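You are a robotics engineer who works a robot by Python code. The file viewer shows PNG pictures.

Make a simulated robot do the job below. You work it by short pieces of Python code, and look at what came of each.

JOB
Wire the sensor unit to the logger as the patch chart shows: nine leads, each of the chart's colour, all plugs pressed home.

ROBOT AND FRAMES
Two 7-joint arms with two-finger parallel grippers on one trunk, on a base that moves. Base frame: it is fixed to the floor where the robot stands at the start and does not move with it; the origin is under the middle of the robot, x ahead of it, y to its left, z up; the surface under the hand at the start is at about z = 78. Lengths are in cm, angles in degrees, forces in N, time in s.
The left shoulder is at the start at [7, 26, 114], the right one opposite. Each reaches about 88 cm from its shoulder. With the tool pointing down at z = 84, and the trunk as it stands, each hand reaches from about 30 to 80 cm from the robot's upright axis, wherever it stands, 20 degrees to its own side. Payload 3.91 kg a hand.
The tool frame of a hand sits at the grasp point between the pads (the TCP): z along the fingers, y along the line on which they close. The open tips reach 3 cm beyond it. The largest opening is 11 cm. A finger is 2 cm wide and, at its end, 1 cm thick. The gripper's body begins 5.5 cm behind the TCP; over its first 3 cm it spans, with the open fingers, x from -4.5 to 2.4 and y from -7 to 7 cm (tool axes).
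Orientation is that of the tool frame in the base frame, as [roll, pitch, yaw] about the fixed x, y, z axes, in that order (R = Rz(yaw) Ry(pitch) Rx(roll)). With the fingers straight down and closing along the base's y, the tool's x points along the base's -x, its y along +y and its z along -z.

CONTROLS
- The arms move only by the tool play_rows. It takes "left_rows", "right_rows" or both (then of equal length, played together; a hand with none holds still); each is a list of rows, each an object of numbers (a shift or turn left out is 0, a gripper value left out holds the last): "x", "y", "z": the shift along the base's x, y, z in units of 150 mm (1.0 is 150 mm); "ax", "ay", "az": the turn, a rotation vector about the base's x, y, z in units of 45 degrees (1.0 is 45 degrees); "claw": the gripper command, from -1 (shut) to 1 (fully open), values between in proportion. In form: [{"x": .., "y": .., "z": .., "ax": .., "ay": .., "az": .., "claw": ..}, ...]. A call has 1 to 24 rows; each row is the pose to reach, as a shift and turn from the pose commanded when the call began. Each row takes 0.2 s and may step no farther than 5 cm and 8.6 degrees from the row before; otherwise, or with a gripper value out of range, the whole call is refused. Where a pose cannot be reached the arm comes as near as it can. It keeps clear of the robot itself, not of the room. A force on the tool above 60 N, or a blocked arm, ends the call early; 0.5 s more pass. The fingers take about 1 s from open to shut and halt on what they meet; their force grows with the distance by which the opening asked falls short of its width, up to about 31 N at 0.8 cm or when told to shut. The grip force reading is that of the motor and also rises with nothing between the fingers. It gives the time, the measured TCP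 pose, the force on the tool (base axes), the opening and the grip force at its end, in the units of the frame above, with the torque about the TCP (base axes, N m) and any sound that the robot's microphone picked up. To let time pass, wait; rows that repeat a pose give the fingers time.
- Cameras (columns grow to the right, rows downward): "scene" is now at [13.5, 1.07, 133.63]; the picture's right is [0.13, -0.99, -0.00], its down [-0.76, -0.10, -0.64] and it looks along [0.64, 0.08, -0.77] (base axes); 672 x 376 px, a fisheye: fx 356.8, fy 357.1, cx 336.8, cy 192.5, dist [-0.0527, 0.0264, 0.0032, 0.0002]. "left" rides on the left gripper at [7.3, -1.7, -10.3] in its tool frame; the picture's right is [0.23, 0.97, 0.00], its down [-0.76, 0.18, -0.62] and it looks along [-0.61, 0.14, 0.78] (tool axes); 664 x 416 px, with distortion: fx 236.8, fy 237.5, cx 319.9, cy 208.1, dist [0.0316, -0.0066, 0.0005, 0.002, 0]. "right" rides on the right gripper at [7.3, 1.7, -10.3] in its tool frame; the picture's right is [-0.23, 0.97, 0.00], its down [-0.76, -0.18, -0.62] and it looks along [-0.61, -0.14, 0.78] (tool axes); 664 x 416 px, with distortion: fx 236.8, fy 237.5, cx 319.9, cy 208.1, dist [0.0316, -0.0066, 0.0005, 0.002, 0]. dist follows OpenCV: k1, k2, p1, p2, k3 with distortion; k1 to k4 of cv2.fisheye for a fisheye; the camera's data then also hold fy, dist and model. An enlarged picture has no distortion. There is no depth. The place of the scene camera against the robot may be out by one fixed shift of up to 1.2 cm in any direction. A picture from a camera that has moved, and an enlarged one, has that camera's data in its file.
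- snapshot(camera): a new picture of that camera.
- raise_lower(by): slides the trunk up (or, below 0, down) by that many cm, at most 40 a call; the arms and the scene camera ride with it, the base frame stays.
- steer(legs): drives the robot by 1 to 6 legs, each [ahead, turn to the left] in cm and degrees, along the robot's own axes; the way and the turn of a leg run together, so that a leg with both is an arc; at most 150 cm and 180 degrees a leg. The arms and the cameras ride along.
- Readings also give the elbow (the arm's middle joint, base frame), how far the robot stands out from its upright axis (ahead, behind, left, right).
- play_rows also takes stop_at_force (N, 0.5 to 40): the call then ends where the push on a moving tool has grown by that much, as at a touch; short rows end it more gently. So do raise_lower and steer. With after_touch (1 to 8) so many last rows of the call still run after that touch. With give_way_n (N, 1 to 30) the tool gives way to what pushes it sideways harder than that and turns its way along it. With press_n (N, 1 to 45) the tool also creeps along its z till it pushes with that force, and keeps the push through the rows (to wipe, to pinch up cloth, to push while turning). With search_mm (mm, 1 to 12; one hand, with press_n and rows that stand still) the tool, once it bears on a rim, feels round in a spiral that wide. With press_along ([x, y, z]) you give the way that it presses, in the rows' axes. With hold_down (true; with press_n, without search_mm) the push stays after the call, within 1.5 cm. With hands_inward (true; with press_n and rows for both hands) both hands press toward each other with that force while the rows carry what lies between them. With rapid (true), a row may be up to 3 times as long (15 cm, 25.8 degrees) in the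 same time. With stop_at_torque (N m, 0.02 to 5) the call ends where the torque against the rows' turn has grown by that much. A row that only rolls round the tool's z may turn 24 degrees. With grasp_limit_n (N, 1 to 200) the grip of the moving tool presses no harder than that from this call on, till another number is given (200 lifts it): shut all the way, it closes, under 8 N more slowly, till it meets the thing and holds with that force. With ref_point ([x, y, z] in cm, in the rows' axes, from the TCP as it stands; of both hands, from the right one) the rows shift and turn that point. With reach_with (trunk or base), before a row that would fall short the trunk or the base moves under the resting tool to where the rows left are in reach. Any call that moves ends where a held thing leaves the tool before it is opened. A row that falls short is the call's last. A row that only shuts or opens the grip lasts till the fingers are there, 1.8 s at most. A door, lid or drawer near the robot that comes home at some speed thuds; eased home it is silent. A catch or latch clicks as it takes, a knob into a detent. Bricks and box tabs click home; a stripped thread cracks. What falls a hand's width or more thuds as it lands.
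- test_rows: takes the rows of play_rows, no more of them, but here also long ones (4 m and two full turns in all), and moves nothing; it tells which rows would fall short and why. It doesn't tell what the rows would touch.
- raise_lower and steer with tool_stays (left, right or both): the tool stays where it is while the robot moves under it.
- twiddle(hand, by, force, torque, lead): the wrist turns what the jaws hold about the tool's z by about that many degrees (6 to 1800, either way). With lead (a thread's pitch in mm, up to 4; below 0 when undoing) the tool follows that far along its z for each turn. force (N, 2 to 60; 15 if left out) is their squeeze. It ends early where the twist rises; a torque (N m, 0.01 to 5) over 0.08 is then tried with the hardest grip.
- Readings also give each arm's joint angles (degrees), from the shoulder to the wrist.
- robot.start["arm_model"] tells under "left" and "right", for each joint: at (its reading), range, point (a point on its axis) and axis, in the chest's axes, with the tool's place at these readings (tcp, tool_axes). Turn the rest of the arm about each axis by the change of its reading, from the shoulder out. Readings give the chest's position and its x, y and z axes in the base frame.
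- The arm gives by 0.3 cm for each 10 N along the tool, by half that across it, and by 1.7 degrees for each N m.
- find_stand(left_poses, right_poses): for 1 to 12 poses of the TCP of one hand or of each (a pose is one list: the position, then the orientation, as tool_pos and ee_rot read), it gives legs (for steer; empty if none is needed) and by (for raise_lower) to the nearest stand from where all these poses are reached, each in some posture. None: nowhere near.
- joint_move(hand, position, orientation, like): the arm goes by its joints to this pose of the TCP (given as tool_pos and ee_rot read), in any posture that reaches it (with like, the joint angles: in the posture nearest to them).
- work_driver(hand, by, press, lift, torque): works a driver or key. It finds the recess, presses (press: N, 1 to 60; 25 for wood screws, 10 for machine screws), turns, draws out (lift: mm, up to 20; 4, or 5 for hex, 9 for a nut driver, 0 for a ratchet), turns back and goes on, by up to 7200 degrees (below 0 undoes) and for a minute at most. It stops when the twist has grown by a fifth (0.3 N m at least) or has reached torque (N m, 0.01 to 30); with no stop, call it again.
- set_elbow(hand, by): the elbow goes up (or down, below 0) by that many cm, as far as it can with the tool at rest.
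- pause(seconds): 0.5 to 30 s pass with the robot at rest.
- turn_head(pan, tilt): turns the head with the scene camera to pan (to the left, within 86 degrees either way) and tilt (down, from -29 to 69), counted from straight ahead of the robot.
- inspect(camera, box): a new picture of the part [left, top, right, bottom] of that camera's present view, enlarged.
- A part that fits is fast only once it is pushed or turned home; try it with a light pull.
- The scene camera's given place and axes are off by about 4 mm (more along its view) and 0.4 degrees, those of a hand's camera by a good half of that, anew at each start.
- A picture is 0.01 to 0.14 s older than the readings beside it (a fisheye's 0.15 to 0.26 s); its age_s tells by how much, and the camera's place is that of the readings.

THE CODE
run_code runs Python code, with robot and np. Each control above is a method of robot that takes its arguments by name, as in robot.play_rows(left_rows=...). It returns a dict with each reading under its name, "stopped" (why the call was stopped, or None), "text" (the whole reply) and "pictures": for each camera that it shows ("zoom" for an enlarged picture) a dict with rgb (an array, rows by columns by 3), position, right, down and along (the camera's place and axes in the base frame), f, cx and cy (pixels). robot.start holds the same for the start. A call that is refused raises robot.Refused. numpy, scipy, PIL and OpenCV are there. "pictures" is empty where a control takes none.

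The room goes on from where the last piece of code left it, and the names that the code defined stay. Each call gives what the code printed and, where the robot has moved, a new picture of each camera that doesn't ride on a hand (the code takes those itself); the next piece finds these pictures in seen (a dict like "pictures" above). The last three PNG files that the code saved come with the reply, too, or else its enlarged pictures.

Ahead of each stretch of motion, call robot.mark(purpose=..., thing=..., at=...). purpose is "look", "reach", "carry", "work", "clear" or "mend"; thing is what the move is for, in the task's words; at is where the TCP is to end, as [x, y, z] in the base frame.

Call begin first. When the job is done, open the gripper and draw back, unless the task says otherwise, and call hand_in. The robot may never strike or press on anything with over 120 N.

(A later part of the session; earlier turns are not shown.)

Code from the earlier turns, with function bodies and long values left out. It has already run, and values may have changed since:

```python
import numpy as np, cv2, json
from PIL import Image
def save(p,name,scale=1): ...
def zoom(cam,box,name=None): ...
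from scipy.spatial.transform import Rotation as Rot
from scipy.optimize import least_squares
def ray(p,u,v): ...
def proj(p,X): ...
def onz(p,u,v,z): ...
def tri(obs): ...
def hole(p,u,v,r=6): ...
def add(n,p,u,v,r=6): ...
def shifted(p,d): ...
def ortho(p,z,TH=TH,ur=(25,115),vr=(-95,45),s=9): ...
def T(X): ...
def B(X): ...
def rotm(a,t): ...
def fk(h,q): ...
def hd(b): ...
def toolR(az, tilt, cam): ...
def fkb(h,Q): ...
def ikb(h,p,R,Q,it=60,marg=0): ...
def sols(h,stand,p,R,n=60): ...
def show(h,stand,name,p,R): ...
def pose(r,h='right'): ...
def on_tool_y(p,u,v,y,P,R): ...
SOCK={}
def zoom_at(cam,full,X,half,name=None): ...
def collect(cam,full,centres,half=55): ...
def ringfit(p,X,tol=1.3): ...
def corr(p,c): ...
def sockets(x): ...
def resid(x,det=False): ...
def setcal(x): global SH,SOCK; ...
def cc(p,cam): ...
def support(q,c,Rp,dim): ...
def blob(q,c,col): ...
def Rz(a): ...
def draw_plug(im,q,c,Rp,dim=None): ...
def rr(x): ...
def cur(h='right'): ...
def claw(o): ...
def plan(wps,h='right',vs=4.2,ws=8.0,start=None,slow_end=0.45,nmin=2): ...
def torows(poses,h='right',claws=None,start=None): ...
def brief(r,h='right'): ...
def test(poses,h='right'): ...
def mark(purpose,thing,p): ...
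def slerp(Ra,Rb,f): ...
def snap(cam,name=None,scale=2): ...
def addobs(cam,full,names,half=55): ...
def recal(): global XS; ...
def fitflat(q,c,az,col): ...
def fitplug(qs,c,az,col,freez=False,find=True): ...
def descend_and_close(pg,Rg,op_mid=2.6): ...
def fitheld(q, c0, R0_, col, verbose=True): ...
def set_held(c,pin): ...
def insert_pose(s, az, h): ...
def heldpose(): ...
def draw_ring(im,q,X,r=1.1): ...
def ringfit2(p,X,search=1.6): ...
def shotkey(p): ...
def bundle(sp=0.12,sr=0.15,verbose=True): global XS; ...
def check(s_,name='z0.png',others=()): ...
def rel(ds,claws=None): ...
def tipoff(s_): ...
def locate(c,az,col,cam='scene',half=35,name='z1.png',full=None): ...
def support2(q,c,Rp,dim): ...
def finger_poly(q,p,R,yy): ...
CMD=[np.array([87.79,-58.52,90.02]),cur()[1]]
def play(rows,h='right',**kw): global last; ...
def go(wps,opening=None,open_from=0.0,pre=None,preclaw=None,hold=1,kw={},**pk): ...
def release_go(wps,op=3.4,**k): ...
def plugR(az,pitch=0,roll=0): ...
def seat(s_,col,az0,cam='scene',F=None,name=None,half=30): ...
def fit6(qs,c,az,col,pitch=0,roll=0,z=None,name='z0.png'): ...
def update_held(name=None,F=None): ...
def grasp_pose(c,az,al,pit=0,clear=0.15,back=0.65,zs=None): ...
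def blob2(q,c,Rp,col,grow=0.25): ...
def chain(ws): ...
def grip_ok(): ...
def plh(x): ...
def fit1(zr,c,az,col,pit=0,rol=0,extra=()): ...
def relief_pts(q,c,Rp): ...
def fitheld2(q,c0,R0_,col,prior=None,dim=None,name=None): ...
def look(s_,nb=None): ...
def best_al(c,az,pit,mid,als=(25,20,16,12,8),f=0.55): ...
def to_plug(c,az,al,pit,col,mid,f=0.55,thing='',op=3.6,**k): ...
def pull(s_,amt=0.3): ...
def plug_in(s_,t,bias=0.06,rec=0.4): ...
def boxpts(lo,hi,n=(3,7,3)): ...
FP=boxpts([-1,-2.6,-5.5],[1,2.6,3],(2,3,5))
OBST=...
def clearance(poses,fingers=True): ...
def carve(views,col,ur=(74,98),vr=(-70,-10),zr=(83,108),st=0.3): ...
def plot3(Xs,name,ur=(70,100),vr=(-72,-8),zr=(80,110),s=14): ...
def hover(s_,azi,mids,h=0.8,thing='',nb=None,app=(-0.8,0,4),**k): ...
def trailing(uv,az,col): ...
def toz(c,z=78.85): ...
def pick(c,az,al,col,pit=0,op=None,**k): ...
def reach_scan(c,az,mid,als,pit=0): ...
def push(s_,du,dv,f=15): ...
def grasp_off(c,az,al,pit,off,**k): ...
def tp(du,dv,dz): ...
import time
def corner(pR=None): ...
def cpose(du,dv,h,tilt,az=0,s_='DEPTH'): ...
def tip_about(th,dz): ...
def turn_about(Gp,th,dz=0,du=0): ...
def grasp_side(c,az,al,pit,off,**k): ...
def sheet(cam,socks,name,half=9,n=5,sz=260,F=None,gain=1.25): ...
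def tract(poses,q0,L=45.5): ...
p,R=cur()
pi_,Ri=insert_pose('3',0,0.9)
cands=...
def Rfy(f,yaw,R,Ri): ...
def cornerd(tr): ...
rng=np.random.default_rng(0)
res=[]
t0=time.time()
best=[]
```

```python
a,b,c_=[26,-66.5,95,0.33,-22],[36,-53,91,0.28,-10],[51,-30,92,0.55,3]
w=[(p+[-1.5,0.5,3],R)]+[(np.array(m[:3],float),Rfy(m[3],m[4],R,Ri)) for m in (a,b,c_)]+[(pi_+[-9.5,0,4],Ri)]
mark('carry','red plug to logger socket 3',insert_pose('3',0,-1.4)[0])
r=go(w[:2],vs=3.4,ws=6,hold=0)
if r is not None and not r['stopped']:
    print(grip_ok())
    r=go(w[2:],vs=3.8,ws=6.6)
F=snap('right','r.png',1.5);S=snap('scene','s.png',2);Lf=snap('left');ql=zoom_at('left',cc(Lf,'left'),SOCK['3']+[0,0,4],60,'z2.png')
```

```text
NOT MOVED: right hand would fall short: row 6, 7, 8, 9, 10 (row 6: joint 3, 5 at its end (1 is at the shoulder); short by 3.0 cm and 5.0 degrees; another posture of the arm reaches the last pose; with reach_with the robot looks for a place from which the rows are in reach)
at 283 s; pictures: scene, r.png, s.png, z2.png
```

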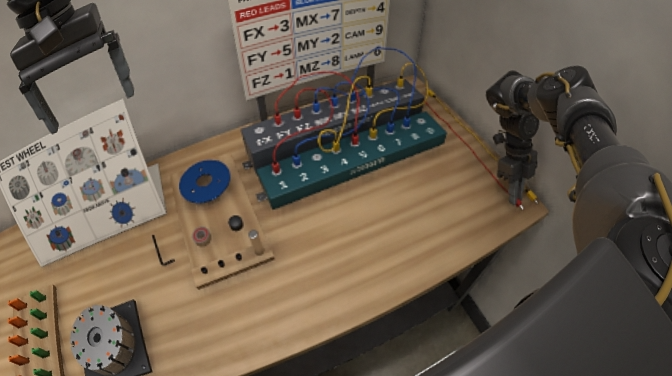

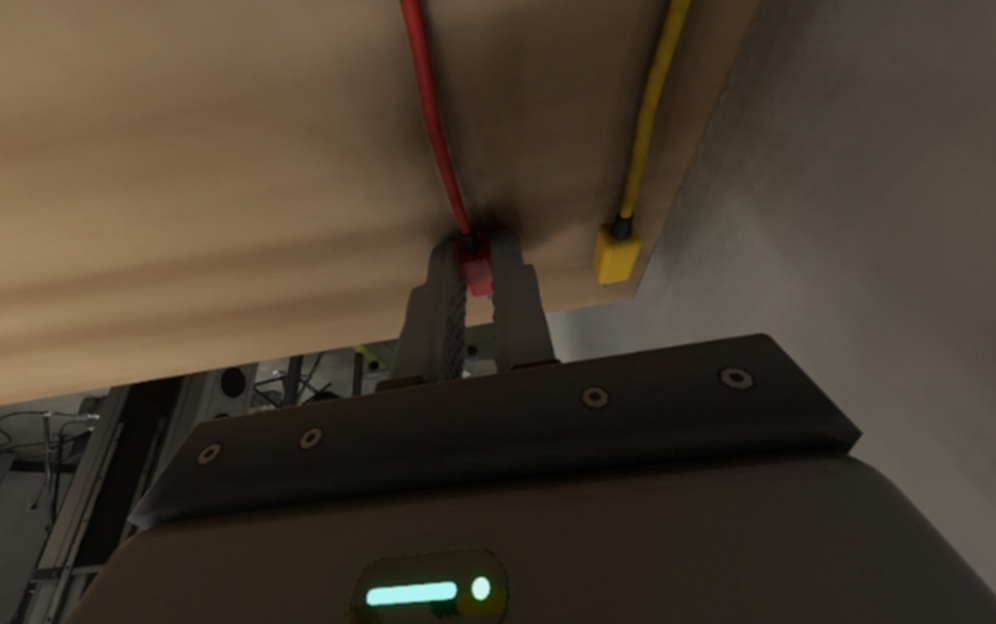

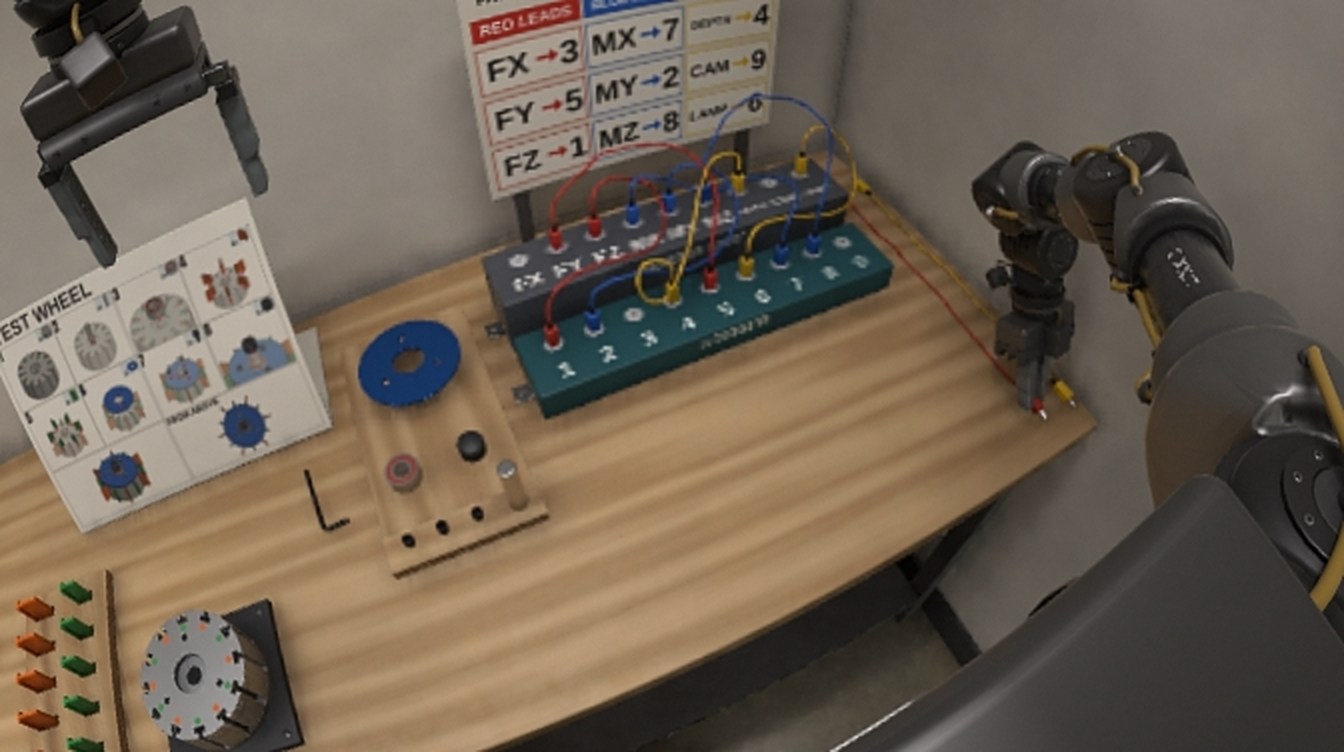

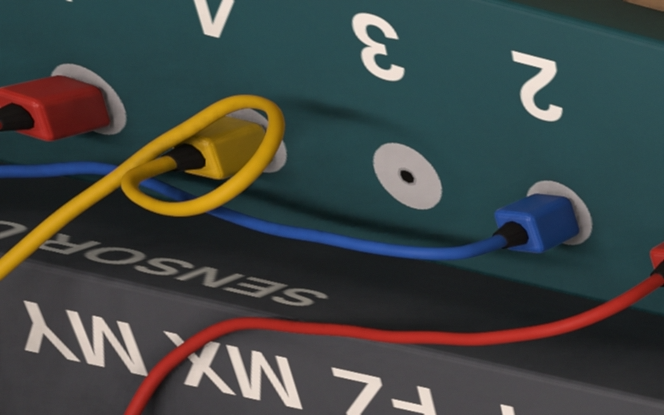

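```python
def okp(w,**k):
    pl=plan(w,**k);n=len(pl)
    return 'every row is in reach' in chain(pl[::-1][::int(np.ceil(n/24))][::-1])
def robust(w,nt=4):
    if not okp(w): return False
    for i in range(nt):
        w2=[(x+rng.normal(0,0.8,3)+[-1,0,0.5],Rot.from_rotvec(rng.normal(0,0.03,3)).as_matrix()@Rm) for x,Rm in w]
        if not okp(w2,vs=rng.uniform(3,4.4),ws=rng.uniform(5.5,8)): return False
    return True
res=[];t0=time.time()
while time.time()-t0<100:
    a0=[rng.uniform(38,44),-67,rng.uniform(84,90),rng.uniform(0.1,0.35),rng.uniform(-20,5)]
    a=[rng.uniform(24,32),rng.uniform(-67,-63),rng.uniform(86,100),rng.uniform(0.3,0.65),rng.uniform(-45,0)]
    w=[(p+[-0.8,0.3,2],R)]+[(np.array(m[:3]),Rfy(m[3],m[4],R,Ri)) for m in (a0,a)]
    pl=plan(w);tr=tract([(p,R)]+pl,(92,-69))
    if tr[-1,0]>68.5: continue
    if not robust(w): continue
    cl=clearance(pl)
    if min(v[0] for v in cl.values())<2: continue
    res.append((len(pl),np.round(tr[-1]),np.round([a0,a],2).tolist()))
res.sort(key=lambda x:x[0]);print(len(res))
for x in res[:14]: print(x)
```

```text
81
(7, array([ 68., -68.,  -3.]), [[39.23, -67.0, 86.22, 0.13, -4.52], [28.49, -66.11, 92.22, 0.39, -7.29]])
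(8, array([ 68., -68.,  -2.]), [[39.46, -67.0, 86.74, 0.17, -3.02], [26.19, -66.61, 88.72, 0.39, -7.22]])
(8, array([ 68., -68.,  -3.]), [[38.05, -67.0, 87.53, 0.12, -1.21], [28.75, -65.44, 93.12, 0.44, -8.88]])
(8, array([ 66., -68.,  -3.]), [[38.75, -67.0, 87.41, 0.22, -5.18], [25.43, -66.12, 90.93, 0.44, -5.26]])
(8, array([ 64., -68.,  -1.]), [[38.9, -67.0, 88.93, 0.15, -7.41], [27.6, -66.47, 97.78, 0.32, -20.63]])
(8, array([ 67., -68.,  -6.]), [[39.39, -67.0, 86.4, 0.11, -9.23], [24.44, -63.29, 86.86, 0.44, -8.13]])
(9, array([ 65., -68.,  -3.]), [[42.86, -67.0, 85.87, 0.18, 2.51], [24.7, -65.03, 90.86, 0.45, -16.61]])
(9, array([ 68., -68.,  -2.]), [[39.19, -67.0, 87.87, 0.17, -13.02], [27.35, -65.95, 88.43, 0.53, -26.03]])
(9, array([ 68., -68.,  -2.]), [[38.04, -67.0, 87.95, 0.19, -18.81], [25.79, -64.58, 86.18, 0.31, -42.4]])
(9, array([ 67., -68.,  -1.]), [[39.19, -67.0, 86.71, 0.23, -16.63], [31.92, -65.55, 97.81, 0.39, -42.58]])
(9, array([ 67., -68.,  -3.]), [[39.06, -67.0, 87.35, 0.14, -10.41], [30.13, -66.77, 95.86, 0.5, -0.55]])
(9, array([ 66., -68.,  -2.]), [[41.6, -67.0, 88.31, 0.22, -7.21], [30.45, -65.86, 96.78, 0.53, -24.84]])
(9, array([ 64., -68.,  -3.]), [[39.82, -67.0, 87.48, 0.18, -9.65], [25.74, -64.94, 94.32, 0.43, -25.95]])
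(9, array([ 67., -68.,  -4.]), [[39.55, -67.0, 87.38, 0.11, -2.96], [27.91, -64.0, 92.45, 0.41, -30.71]])
at 283 s; pictures: scene
```

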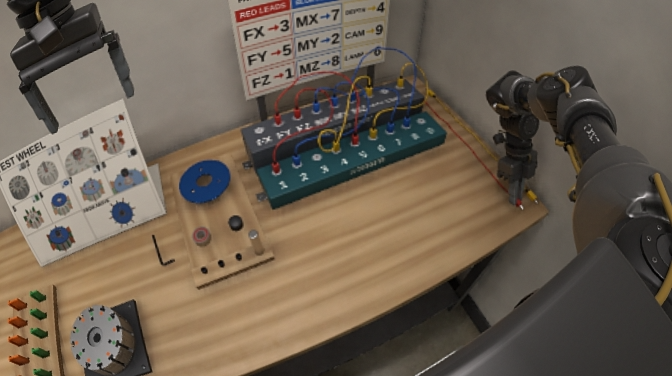

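```python
w=[(p+[-0.8,0.3,2],R)]+[(np.array(m[:3],float),Rfy(m[3],m[4],R,Ri)) for m in ([39.5,-67,87.5,0.19,-6],[27,-66,93.5,0.43,-12])]
w2=[(np.array(m[:3],float),Rfy(m[3],m[4],R,Ri)) for m in ([40,-52,92,0.42,-8],[53,-32,92,0.62,0])]+[(pi_+[-9.5,0,4],Ri)]
print(robust(w),okp(w+w2),robust(w+w2),np.round(tract([(p,R)]+plan(w+w2),(92,-69))[::2].T),len(plan(w+w2,vs=3.8,ws=6.6)))
if robust(w) and okp(w+w2,vs=3.8,ws=6.6):
    r=go(w+w2,vs=3.8,ws=6.6)
    F=snap('right','r.png',1.5);S=snap('scene','s.png',2);Lf=snap('left');ql=zoom_at('left',cc(Lf,'left'),SOCK['3']+[0,0,4],60,'z2.png')
```

```text
True True False [[ 91.  84.  76.  66.  66.  66.  66.  66.  66.  65.  65.  65.]
 [-69. -69. -68. -68. -68. -68. -68. -68. -67. -63. -61. -60.]
 [ -1.  -2.  -2.  -2. -14. -28. -45. -59. -71. -83. -92. -97.]] 26
t 285.7 stop: None | tcp [ 40.33 -51.01  92.02] F [ 0.43 -0.32 -0.5 ] open 1.29 grip 31.3 
   q [96.3, 95.5, -117.3, 134.0, -64.4, -24.0, -49.8] elbow [ 17.24 -64.94 124.28] chest z 126.0
   >> right joints allow a turn about the tool's z of: [220.0, -120.0]
   meas-cmd [-0.31  0.12  0.02] [0.44 0.28 0.13]
t 289.2 stop: None | tcp [ 66.69 -28.08  91.64] F [-0.09  0.44  0.2 ] open 1.28 grip 30.8 
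   q [56.3, 47.3, -110.9, 116.0, 57.2, -61.0, -127.9] elbow [ 40.17 -53.05 109.38] chest z 125.87
   >> right joints allow a turn about the tool's z of: [350.0, -60.0]
   meas-cmd [-0.05  0.05 -0.06] [0.17 0.29 0.31]
   rows 26
at 289 s; pictures: scene, r.png, s.png, z2.png
```

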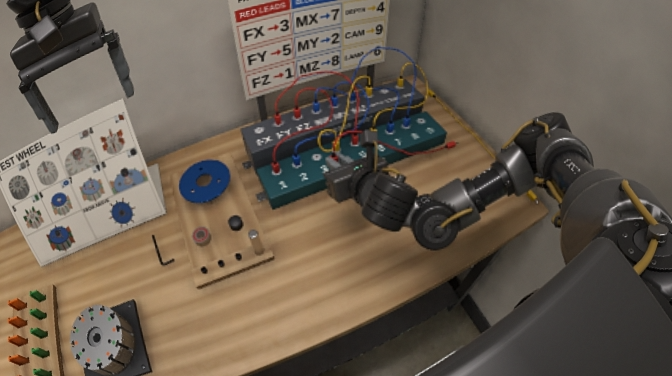

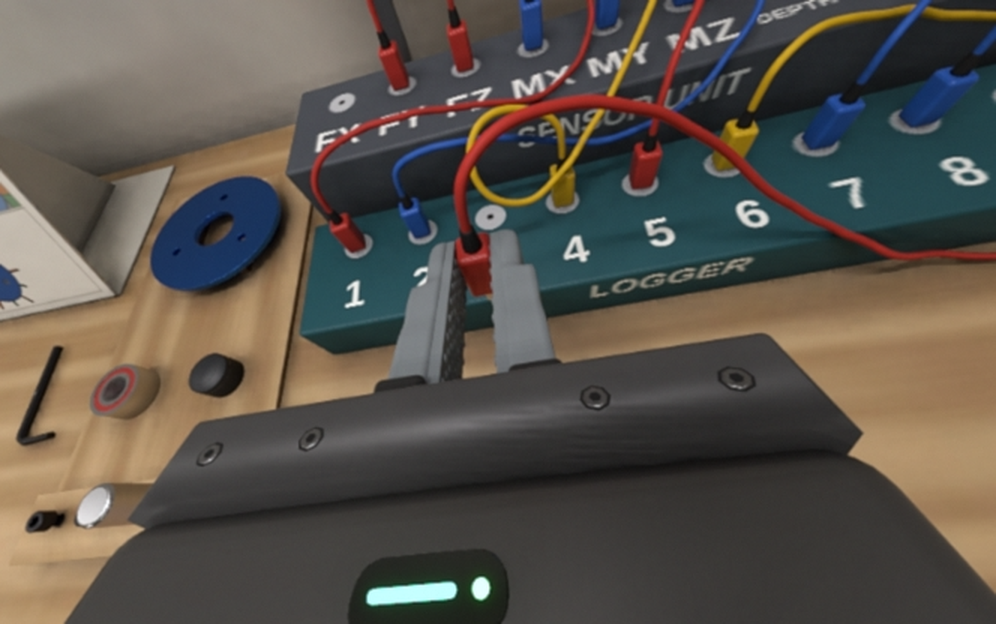

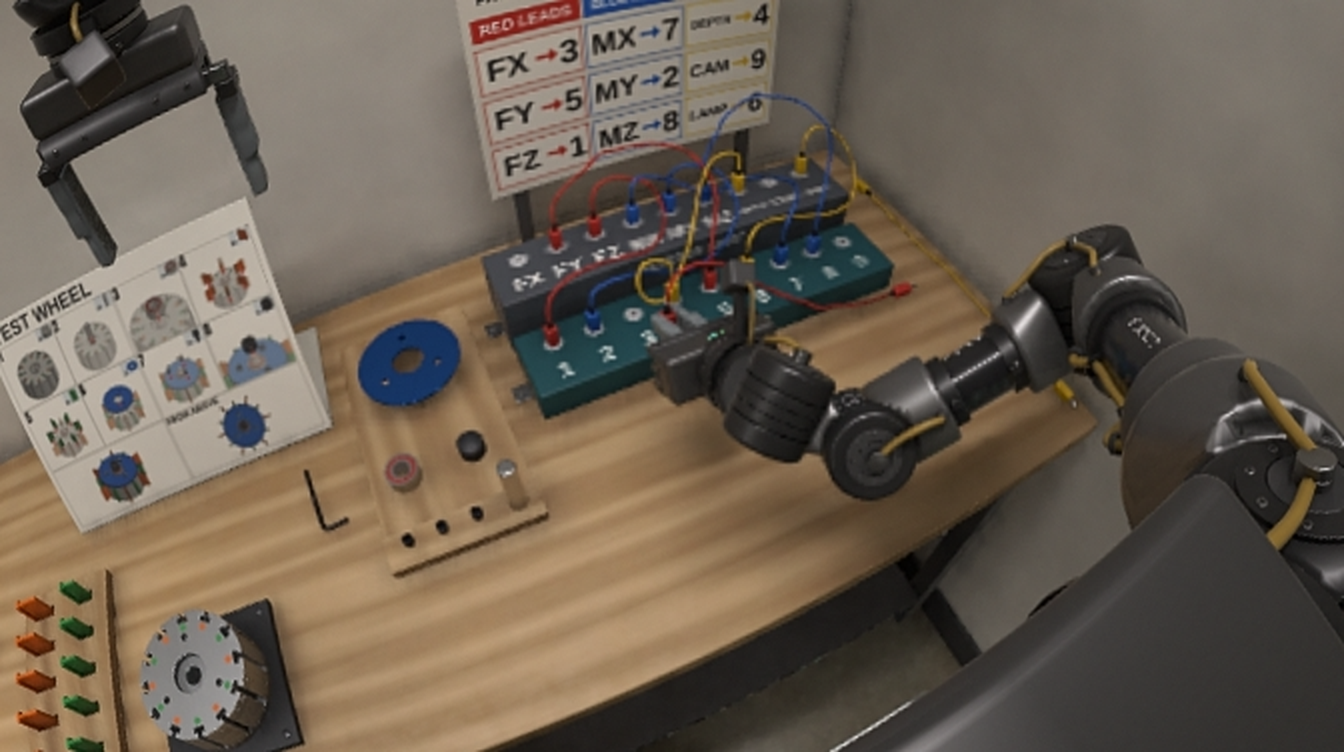

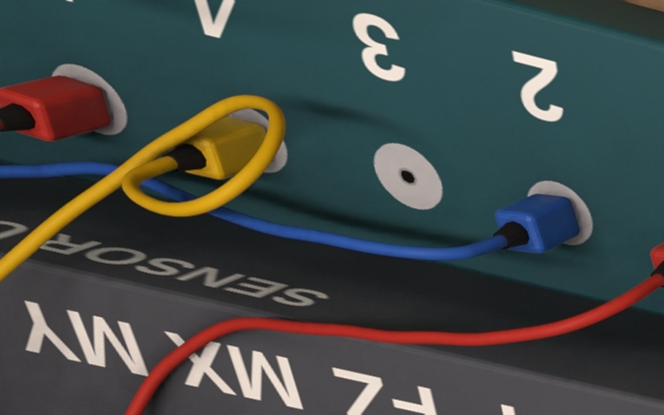

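```python
update_held('z0.png',F)
qr=zoom_at('right',cc(F,'right'),SOCK['3']+[0,-2,4],90,'z1.png');qs=zoom_at('scene',cc(S,'scene'),SOCK['3']+[0,-2,4],35)
Xy=carve([cc(qr,'right'),cc(ql,'left')],'Y',ur=(70,84),vr=(-38,-22),zr=(82.7,96),st=0.15)
Xy2=carve([cc(qr,'right'),cc(ql,'left'),cc(qs,'scene')],'Y',ur=(70,84),vr=(-38,-22),zr=(82.7,96),st=0.15)
plot3({'Y':Xy,'R':Xy2},'p3.png',ur=(68,86),vr=(-42,-16),zr=(80,98),s=24)
```

```text
in hand: centre [-0.19 -0.09  2.73] shift [ 0.08  0.04  0.07  0.46 -0.03 -0.03] resid 0.009 n 23 relief 19
  phi 65.2 finger corner behind face 0.55
at 289 s; pictures: z0.png, z1.png, p3.png
```

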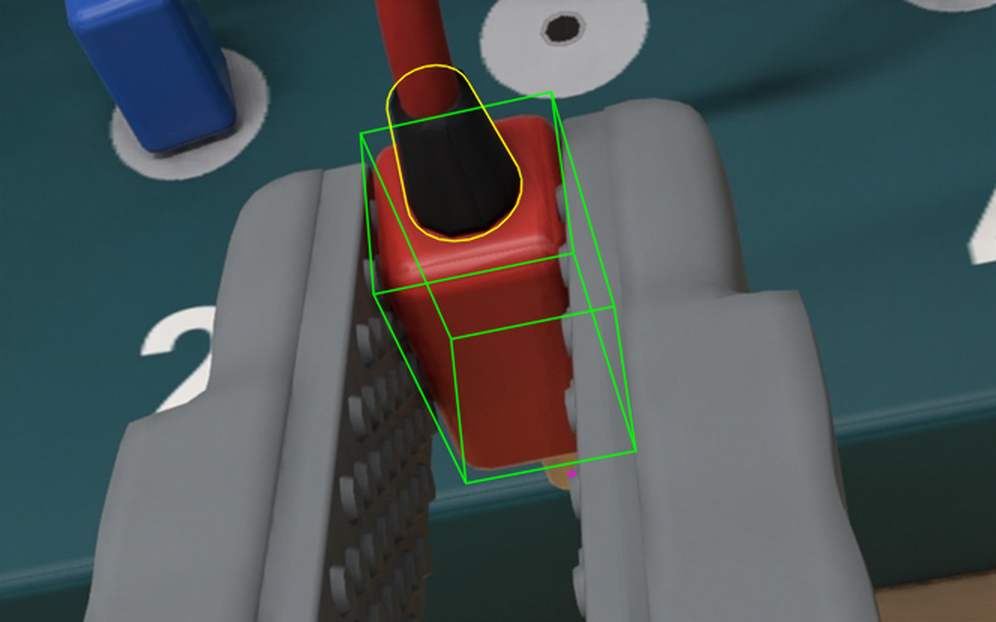

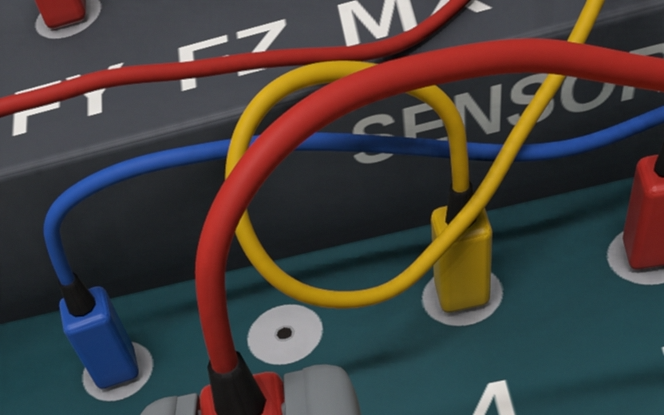

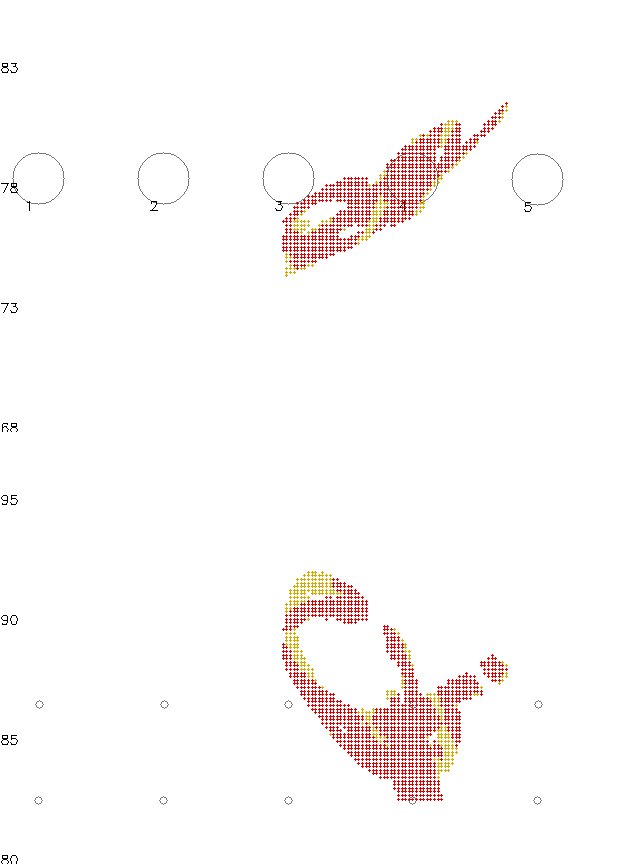

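```python
pi_,Ri=insert_pose('3',0,0.8)
r=go([(pi_+[-4.5,1.0,1.0],Ri),(pi_+[-1.2,0.5,0.15],Ri),(pi_,Ri)],vs=2.4)
F=snap('right','r.png',1.5);update_held('z0.png',F)
q=cc(zoom_at('right',cc(F,'right'),SOCK['3']+[0,0,0.5],95),'right');im=q['rgb'].copy()
for s_ in ('2','3','4'): draw_ring(im,q,SOCK[s_])
c1,Rp=heldpose();Image.fromarray(draw_plug(im,q,c1,Rp)).resize((1328,832)).save('z2.png');print(tipoff('3'),cur()[0]-CMD[0])
```

```text
t 291.1 stop: None | tcp [ 76.48 -28.02  87.26] F [0.32 1.16 0.2 ] open 1.28 grip 30.9 
   q [57.5, 41.9, -101.2, 93.8, 24.0, -51.4, -100.4] elbow [ 42.74 -49.99 109.23] chest z 125.87
   >> right joints allow a turn about the tool's z of: [330.0, -110.0]
   meas-cmd [ 0.32  0.07 -0.32] [-0.08  0.33 -0.03]
   rows 7
  in hand: centre [-0.3   0.09  2.69] shift [-0.11  0.17 -0.04 -0.57 -0.   -0.01] resid 0.004 n 18 relief 19
  phi 65.8 finger corner behind face 0.63
[ 0.19 -0.11  0.38] [ 0.32  0.07 -0.32]
at 291 s; pictures: scene, r.png, z0.png, z2.png
```

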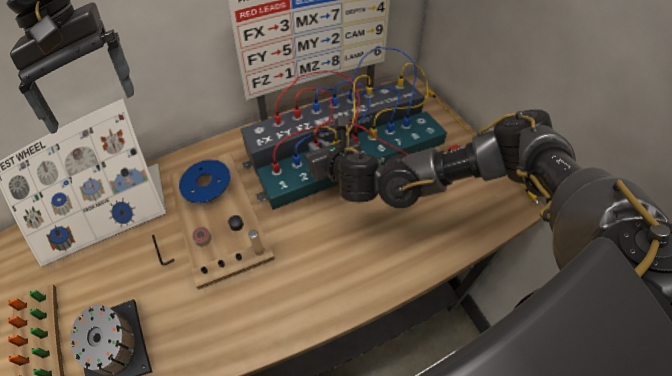

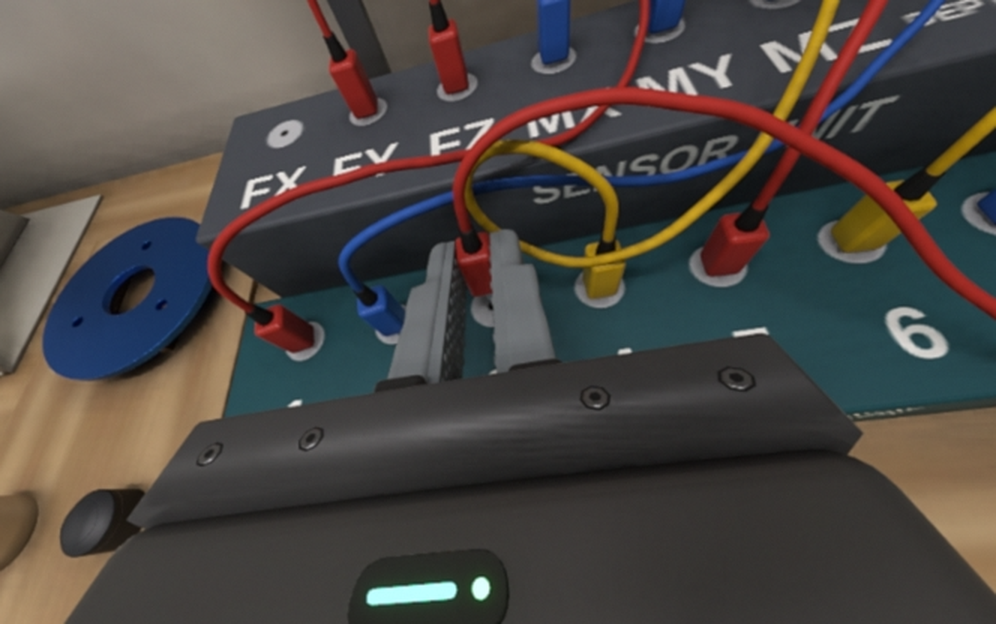

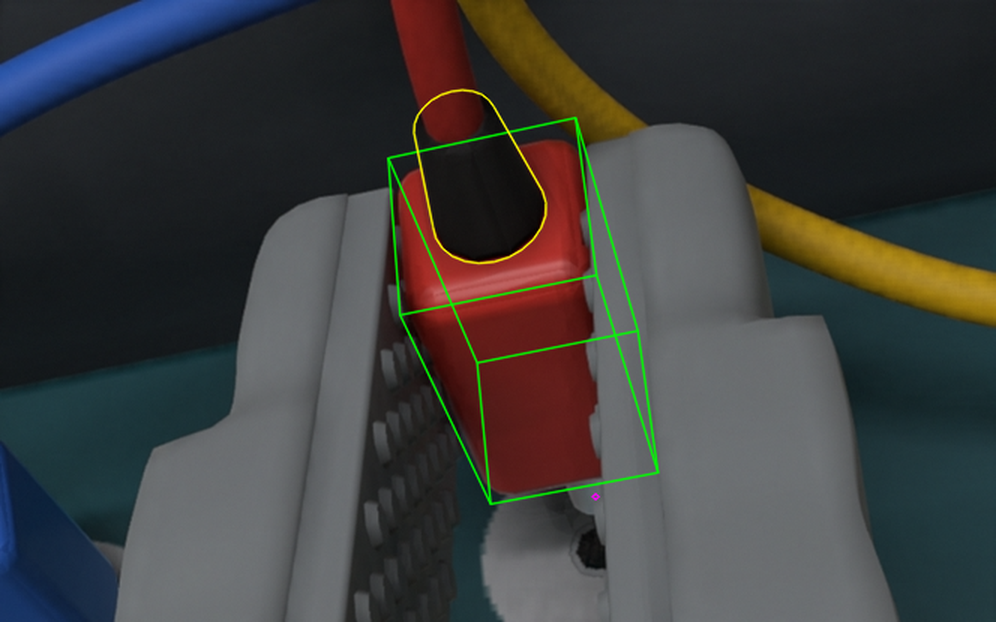

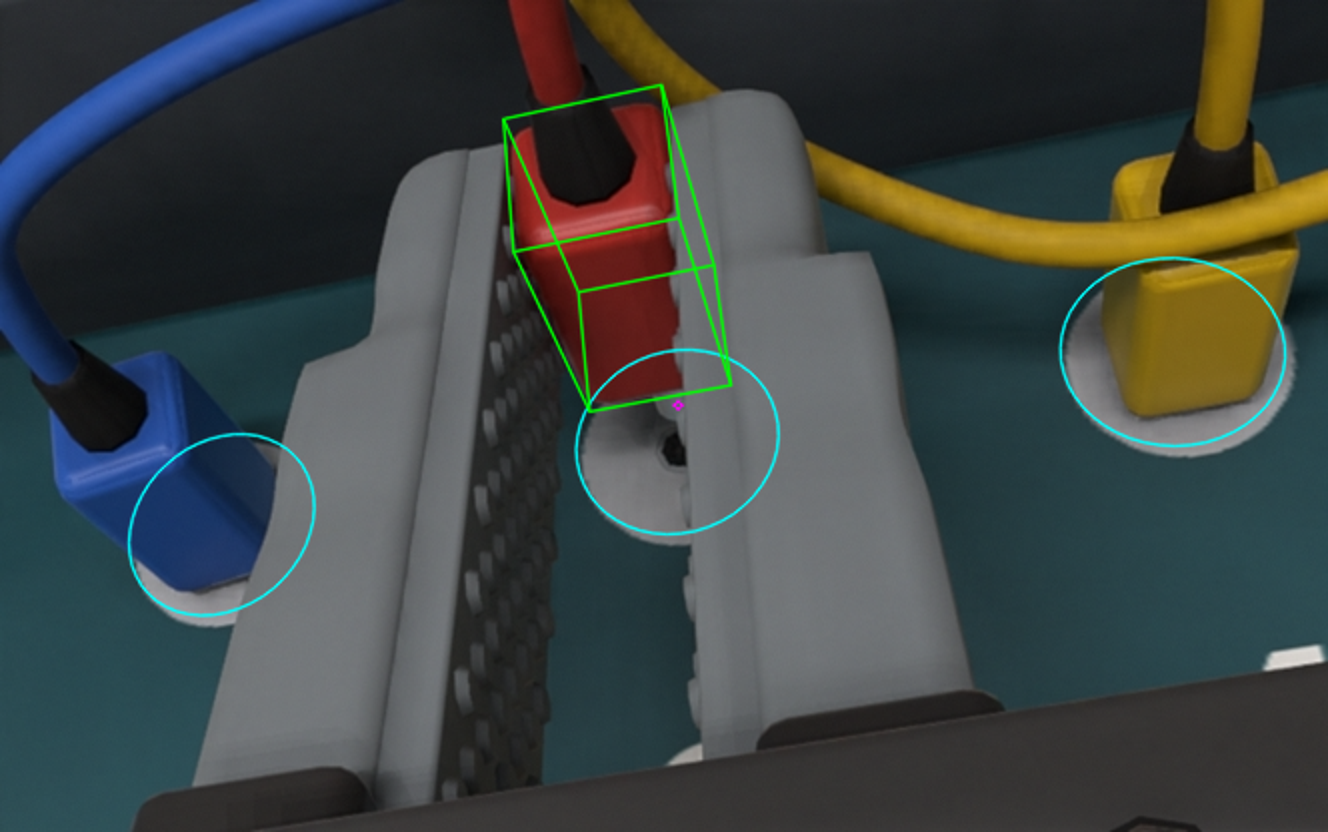

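```python
def ringfit(q,s_,r=1.13):
    # offset of a (partly hidden) socket ring from where it is expected, from the edge of its pale disc
    g=q['rgb'].astype(float);lum=cv2.GaussianBlur(g.mean(2),(0,0),0.8);sat=cv2.GaussianBlur(g.max(2)-g.min(2),(0,0),0.8)
    from scipy.ndimage import map_coordinates as mc
    pts=[]
    for th in np.linspace(0,2*np.pi,72,endpoint=False):
        d=np.array([np.cos(th),np.sin(th),0]);rs=np.linspace(0.8,1.5,36);uv=proj(q,B(SOCK[s_]+rs[:,None]*d))
        l=mc(lum,[uv[:,1],uv[:,0]],order=1);sa=mc(sat,[uv[:,1],uv[:,0]],order=1);gr=-np.gradient(l);i=int(np.argmax(gr))
        if 3<i<32 and l[i-3]>1.3*l[i+3] and sa[max(i-4,0)]<0.2*l[max(i-4,0)] and l[i+3]<95: pts.append(rs[i]*d[:2])
    pts=np.array(pts)
    if len(pts)<10: return None
    s=least_squares(lambda x:np.linalg.norm(pts-x,axis=1)-r,[0,0],loss='cauchy',f_scale=0.02)
    return np.r_[s.x,0],int((np.abs(s.fun)<0.04).sum())
print([(s_,ringfit(q,s_)) for s_ in ('2','3','4')])
play(rel([(-0.13,0.04,0.05),(-0.13,0.04,0.05)]))
def look2(s_,nb,half=95):
    F=snap('right');update_held(None,F)
    q=cc(zoom_at('right',cc(F,'right'),SOCK[s_]+[0,0,0.5],half),'right');im=q['rgb'].copy()
    fs=[(n,ringfit(q,n)) for n in nb];print(fs);fs=[f for n,f in fs if f is not None and f[1]>=10]
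    e=np.average([f[0] for f in fs],0,[f[1] for f in fs]) if fs else np.zeros(3)
    for n in nb: draw_ring(im,q,SOCK[n]+e,1.13)
    c1,Rp=heldpose();Image.fromarray(draw_plug(im,q,c1,Rp)).resize((1328,832)).save('z2.png')
    t=tipoff(s_)-e;print('  TIP - SOCKET',t,'lag',cur()[0]-CMD[0]);return t
t=look2('3',['2','3','4'])
```

```text
[('2', (array([-0.11, -0.1 ,  0.  ]), 15)), ('3', (array([-0.12, -0.09,  0.  ]), 26)), ('4', (array([-0.1 , -0.05,  0.  ]), 42))]
t 291.9 stop: None | tcp [ 76.17 -28.01  87.35] F [-0.19  0.05 -0.3 ] open 1.28 grip 31.0 
   q [57.6, 42.0, -101.3, 94.1, 24.2, -51.7, -100.6] elbow [ 42.74 -49.99 109.23] chest z 125.87
   >> right joints allow a turn about the tool's z of: [330.0, -110.0]
   meas-cmd [ 0.15  0.04 -0.28] [-0.08  0.33 -0.03]
  in hand: centre [-0.09 -0.02  2.81] shift [ 0.21 -0.11  0.12  0.34 -0.01 -0.02] resid 0.005 n 27 relief 19
  phi 65.5 finger corner behind face 0.49
[('2', (array([-0.01,  0.  ,  0.  ]), 17)), ('3', (array([-0.01, -0.01,  0.  ]), 24)), ('4', (array([0., 0., 0.]), 49))]
  TIP - SOCKET [0.1  0.   0.61] lag [ 0.15  0.04 -0.28]
at 292 s; pictures: scene, z2.png
```

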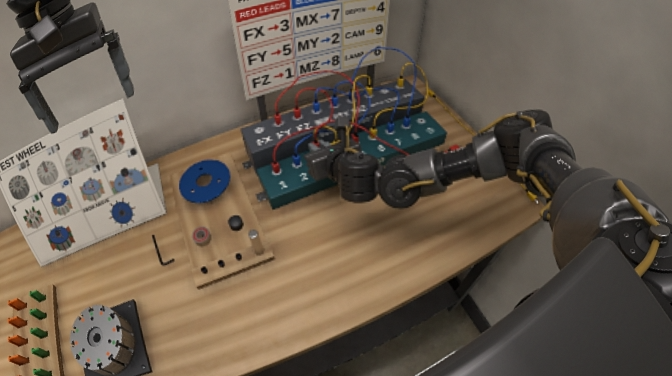

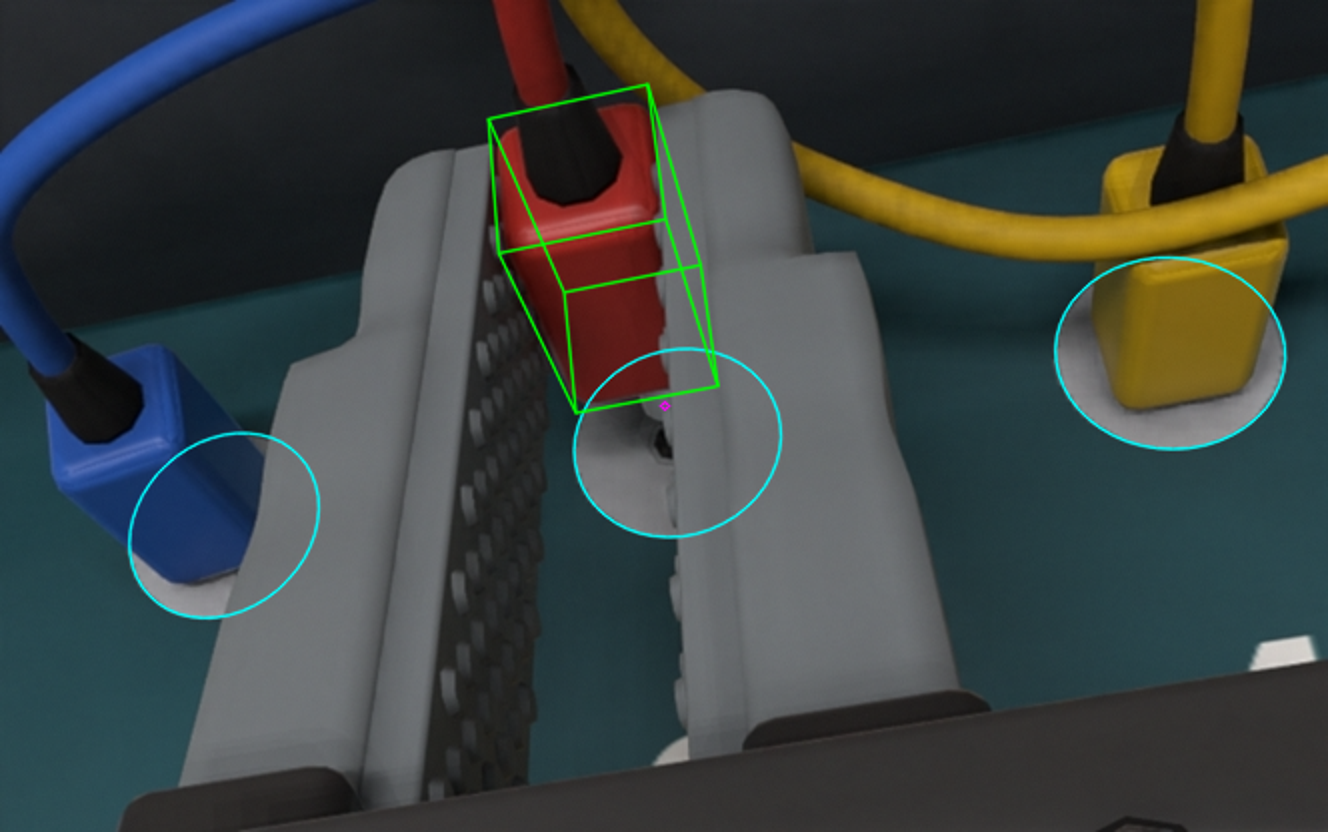

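```python
print(plug_in('3',t,bias=0.0,rec=0))
c,az,pit,rol=trailing((451,144.5),-92,'R');c=toz(c,78.75);print(c)
F=snap('right','r.png',1.5)
```

```text
t 294.9 stop: stopped in row 12 (right hand): the force on the tool changed by as much as was asked; the commanded pose now lies on the row's line, as far along as the tool got | tcp [ 76.15 -28.09  85.42] F [ 1.05 -0.7   1.3 ] open 1.28 grip 30.9 
   q [56.5, 40.3, -103.9, 90.8, 28.3, -50.1, -100.9] elbow [ 43.18 -49.57 108.01] chest z 125.73
   >> right joints allow a turn about the tool's z of: [330.0, -110.0]
   >> heard: snap
   >> stopped in row 12 (right hand): the force on the tool changed by as much as was asked; the commanded pose now lies on the row's line, as far along as the tool got
  tip-socket [ 0.12 -0.07 -1.29]
t 295.5 stop: None | tcp [ 76.17 -28.1   85.44] F [ 3.51 -1.58 -2.3 ] open 1.28 grip 30.5 
   q [56.7, 40.7, -103.8, 91.3, 27.7, -49.9, -100.8] elbow [ 43.23 -49.77 108.2 ] chest z 125.8
   >> right joints allow a turn about the tool's z of: [330.0, -110.0]
   meas-cmd [ 0.24 -0.05 -0.15] [ 0.04 -0.07  0.34]
  pull 2.3 N, plug rose 0.01
True
  plug [ 68.65 -64.09  78.77] az,pitch,roll [-86.73   5.4    1.13] lowest 77.96 resid 0.033 []
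[ 68.66 -64.11  78.75]
at 296 s; pictures: scene, z1.png, z2.png, r.png
```

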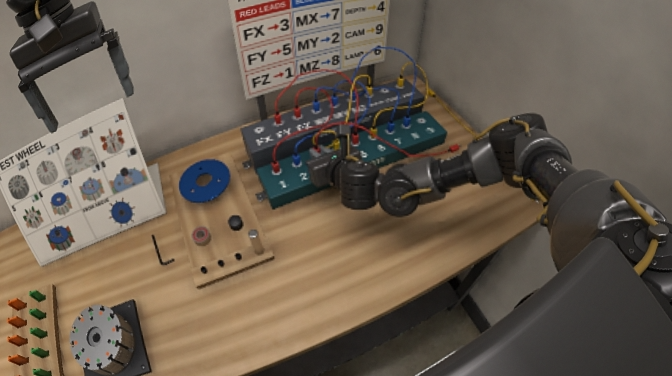

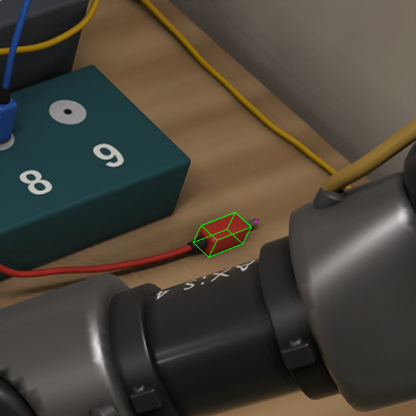

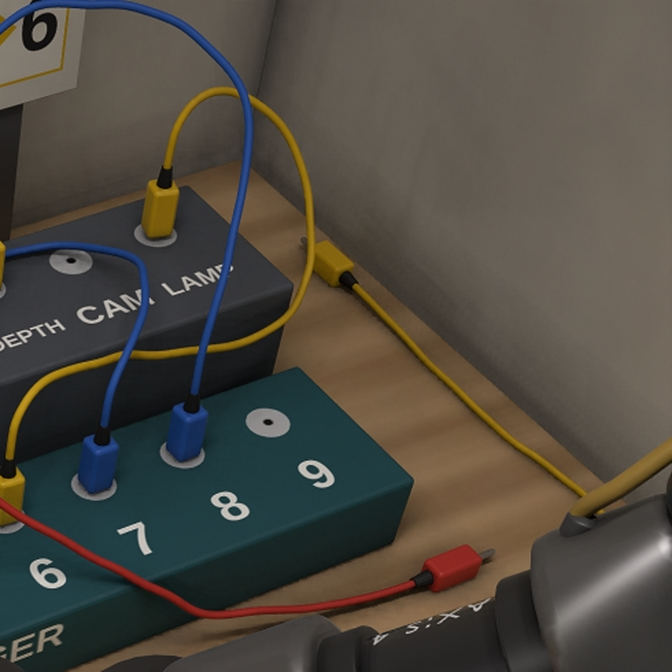

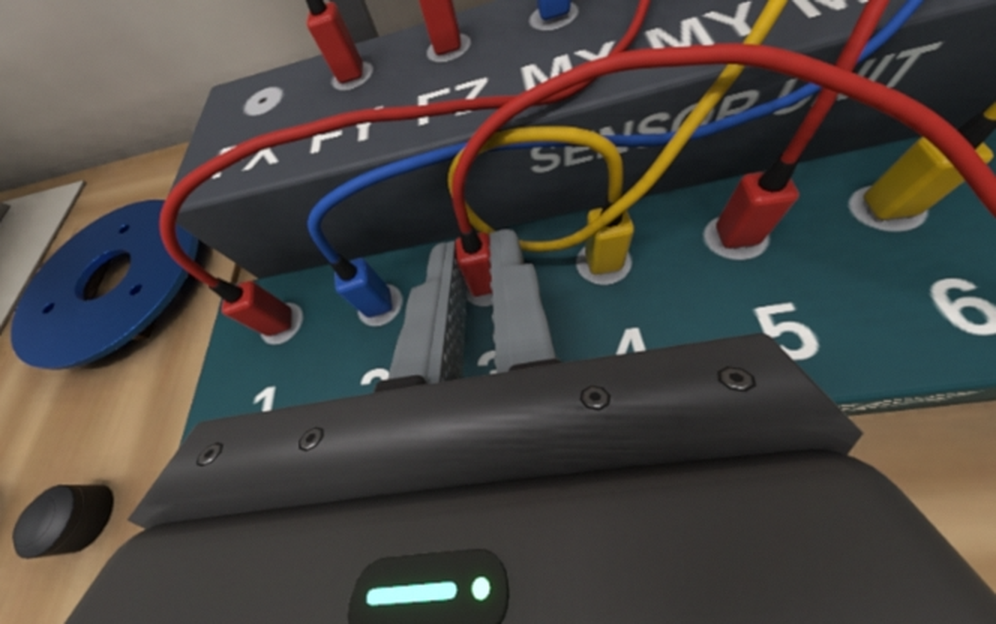

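```python
S=snap('scene');qz=cc(zoom_at('scene',cc(S,'scene'),np.array([71,-63,80.]),14,'z0.png'),'scene')
print(FP.min(0),FP.max(0))
p,R=cur()
def fake_insert(s_,al,azi,h):
    R_=toolR(azi,90-al,1);a_=np.array([-np.cos(np.radians(al)),0,np.sin(np.radians(al))]);return SOCK[s_]+[0,0,h]-R_@(np.array([-0.2,0,2.78])+2.8*a_),R_
for al in (24,28,32,36):
    print(al,[(azi,'ok' if 'every row' in chain([(p+[-3,0,6],R),fake_insert('FX',al,azi,5),fake_insert('FX',al,azi,-2.5)]) else 'no') for azi in (-15,0,10,20)])
def fingers(op):
    P=[]
    for sg in (-1,1):
        for x in (-1,1):
            P+=[(x,sg*(op/2+t_),z) for z,t_ in ((3,1.0),(2,1.0),(1.0,1.0),(0.95,1.45),(0,1.45),(-1.5,1.5),(-3,1.5),(-5.5,1.6))]
    return np.array(P)
def fclear(pR,op,box):
    X=pR[0]+fingers(op)@pR[1].T;lo,hi=OBST[box];return np.linalg.norm(np.maximum(0,np.maximum(np.array(lo)-X,X-np.array(hi))),axis=1).min()
for a2 in (-87,-80,-74):
    for off,op in ((0,3.0),(0.6,3.6)):
        c2,pR=grasp_side(c,a2,27,0,-off,clear=0.03,back=0.62);print(a2,off,c2,round(fclear(pR,op,'logger'),2),clearance([pR]))
```

```text
[-1.  -2.6 -5.5] [1.  2.6 3. ]
24 [(-15, 'ok'), (0, 'ok'), (10, 'ok'), (20, 'ok')]
28 [(-15, 'ok'), (0, 'ok'), (10, 'ok'), (20, 'ok')]
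32 [(-15, 'ok'), (0, 'ok'), (10, 'ok'), (20, 'ok')]
36 [(-15, 'ok'), (0, 'ok'), (10, 'ok'), (20, 'ok')]
-87 0 [ 68.66 -64.11  78.75] 0.12 {'logger': (2.2, 0)}
-87 0.6 [ 68.06 -64.14  78.75] 0.42 {'logger': (2.2, 0)}
-80 0 [ 68.66 -64.11  78.75] 0.16 {'logger': (2.2, 0)}
-80 0.6 [ 68.07 -64.21  78.75] 0.45 {'logger': (2.2, 0)}
-74 0 [ 68.66 -64.11  78.75] 0.24 {'logger': (2.2, 0)}
-74 0.6 [ 68.09 -64.27  78.75] 0.53 {'logger': (2.2, 0)}
at 296 s; pictures: scene, z0.png
```

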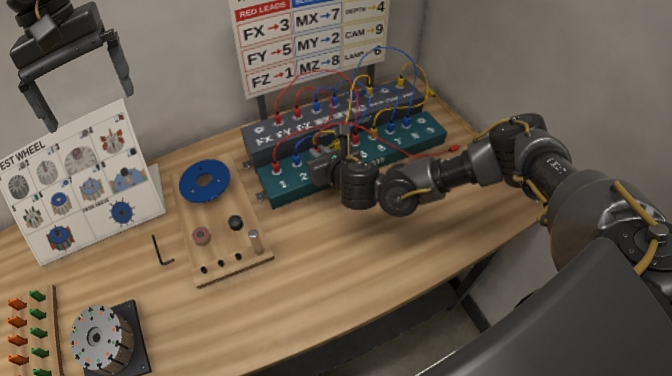

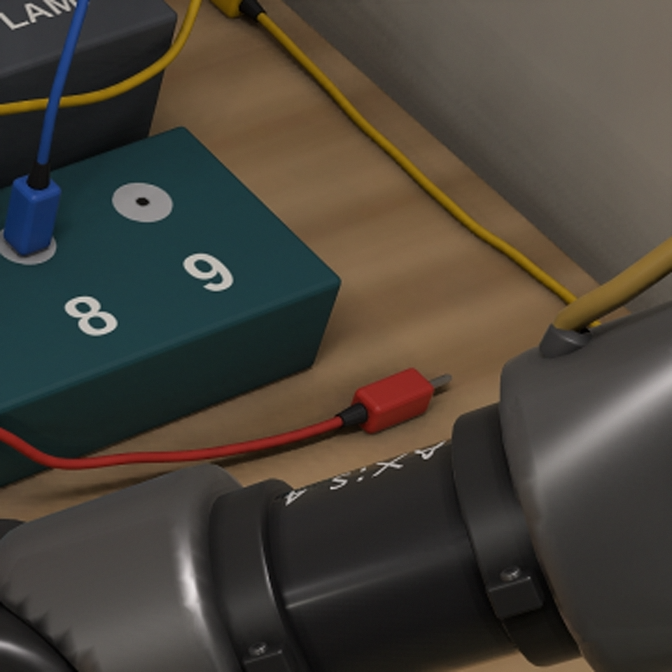

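```python
print(T(onz(qz,313,368,78)),T(onz(qz,341,283,82.66)))
AL=31;a2=-79
c2,(pg,Rg)=grasp_side(c,a2,AL,0,-0.7,clear=0.03,back=0.62)
w=[(p-4*R[:,2]+[0,0,1],R),(np.array([66,-36,94.]),slerp(R,Rg,0.25)),(np.array([66,-52,92.]),slerp(R,Rg,0.75)),(pg+[0,0,4.8],Rg)]
pl=plan(w);print(len(pl),clearance(pl),chain(w+[(pg,Rg)]))
if min(v[0] for v in clearance(pl).values())>1.5 and okp(w+[(pg,Rg)]):
    mark('reach','other plug of the red lead for FX-3',pg)
    r=release_go(w,op=3.0,opening=3.6,open_from=0.5)
    F=snap('right','r.png',1.5);zr=zoom_at('right',cc(F,'right'),c,70)
    c,az,pit,rol=fit1(zr,c,az,'R',pit)
    S=snap('scene','s.png',2)
```

```text
[ 71.86 -63.2   78.  ] [ 71.59 -62.8   82.66]
19 {'logger': (5.3, 0)} every row is in reach
t 300.6 stop: None | tcp [ 68.03 -62.69  85.93] F [-0.34 -0.11 -0.1 ] open 3.58 grip 0.0 
   q [84.4, 45.0, -122.7, 60.0, -61.2, -17.1, -170.0] elbow [ 46.21 -52.17 121.79] chest z 126.14
   >> right joints allow a turn about the tool's z of: [360.0, -10.0]
   meas-cmd [ 0.36 -0.04  0.01] [-0.26  0.3   0.04]
   rows 22
  plug [ 68.59 -64.28  78.57] az,pitch,roll [-89.89   1.78  -0.34] lowest 77.83 resid 0.006 []
at 301 s; pictures: scene, r.png, z0.png, s.png
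```

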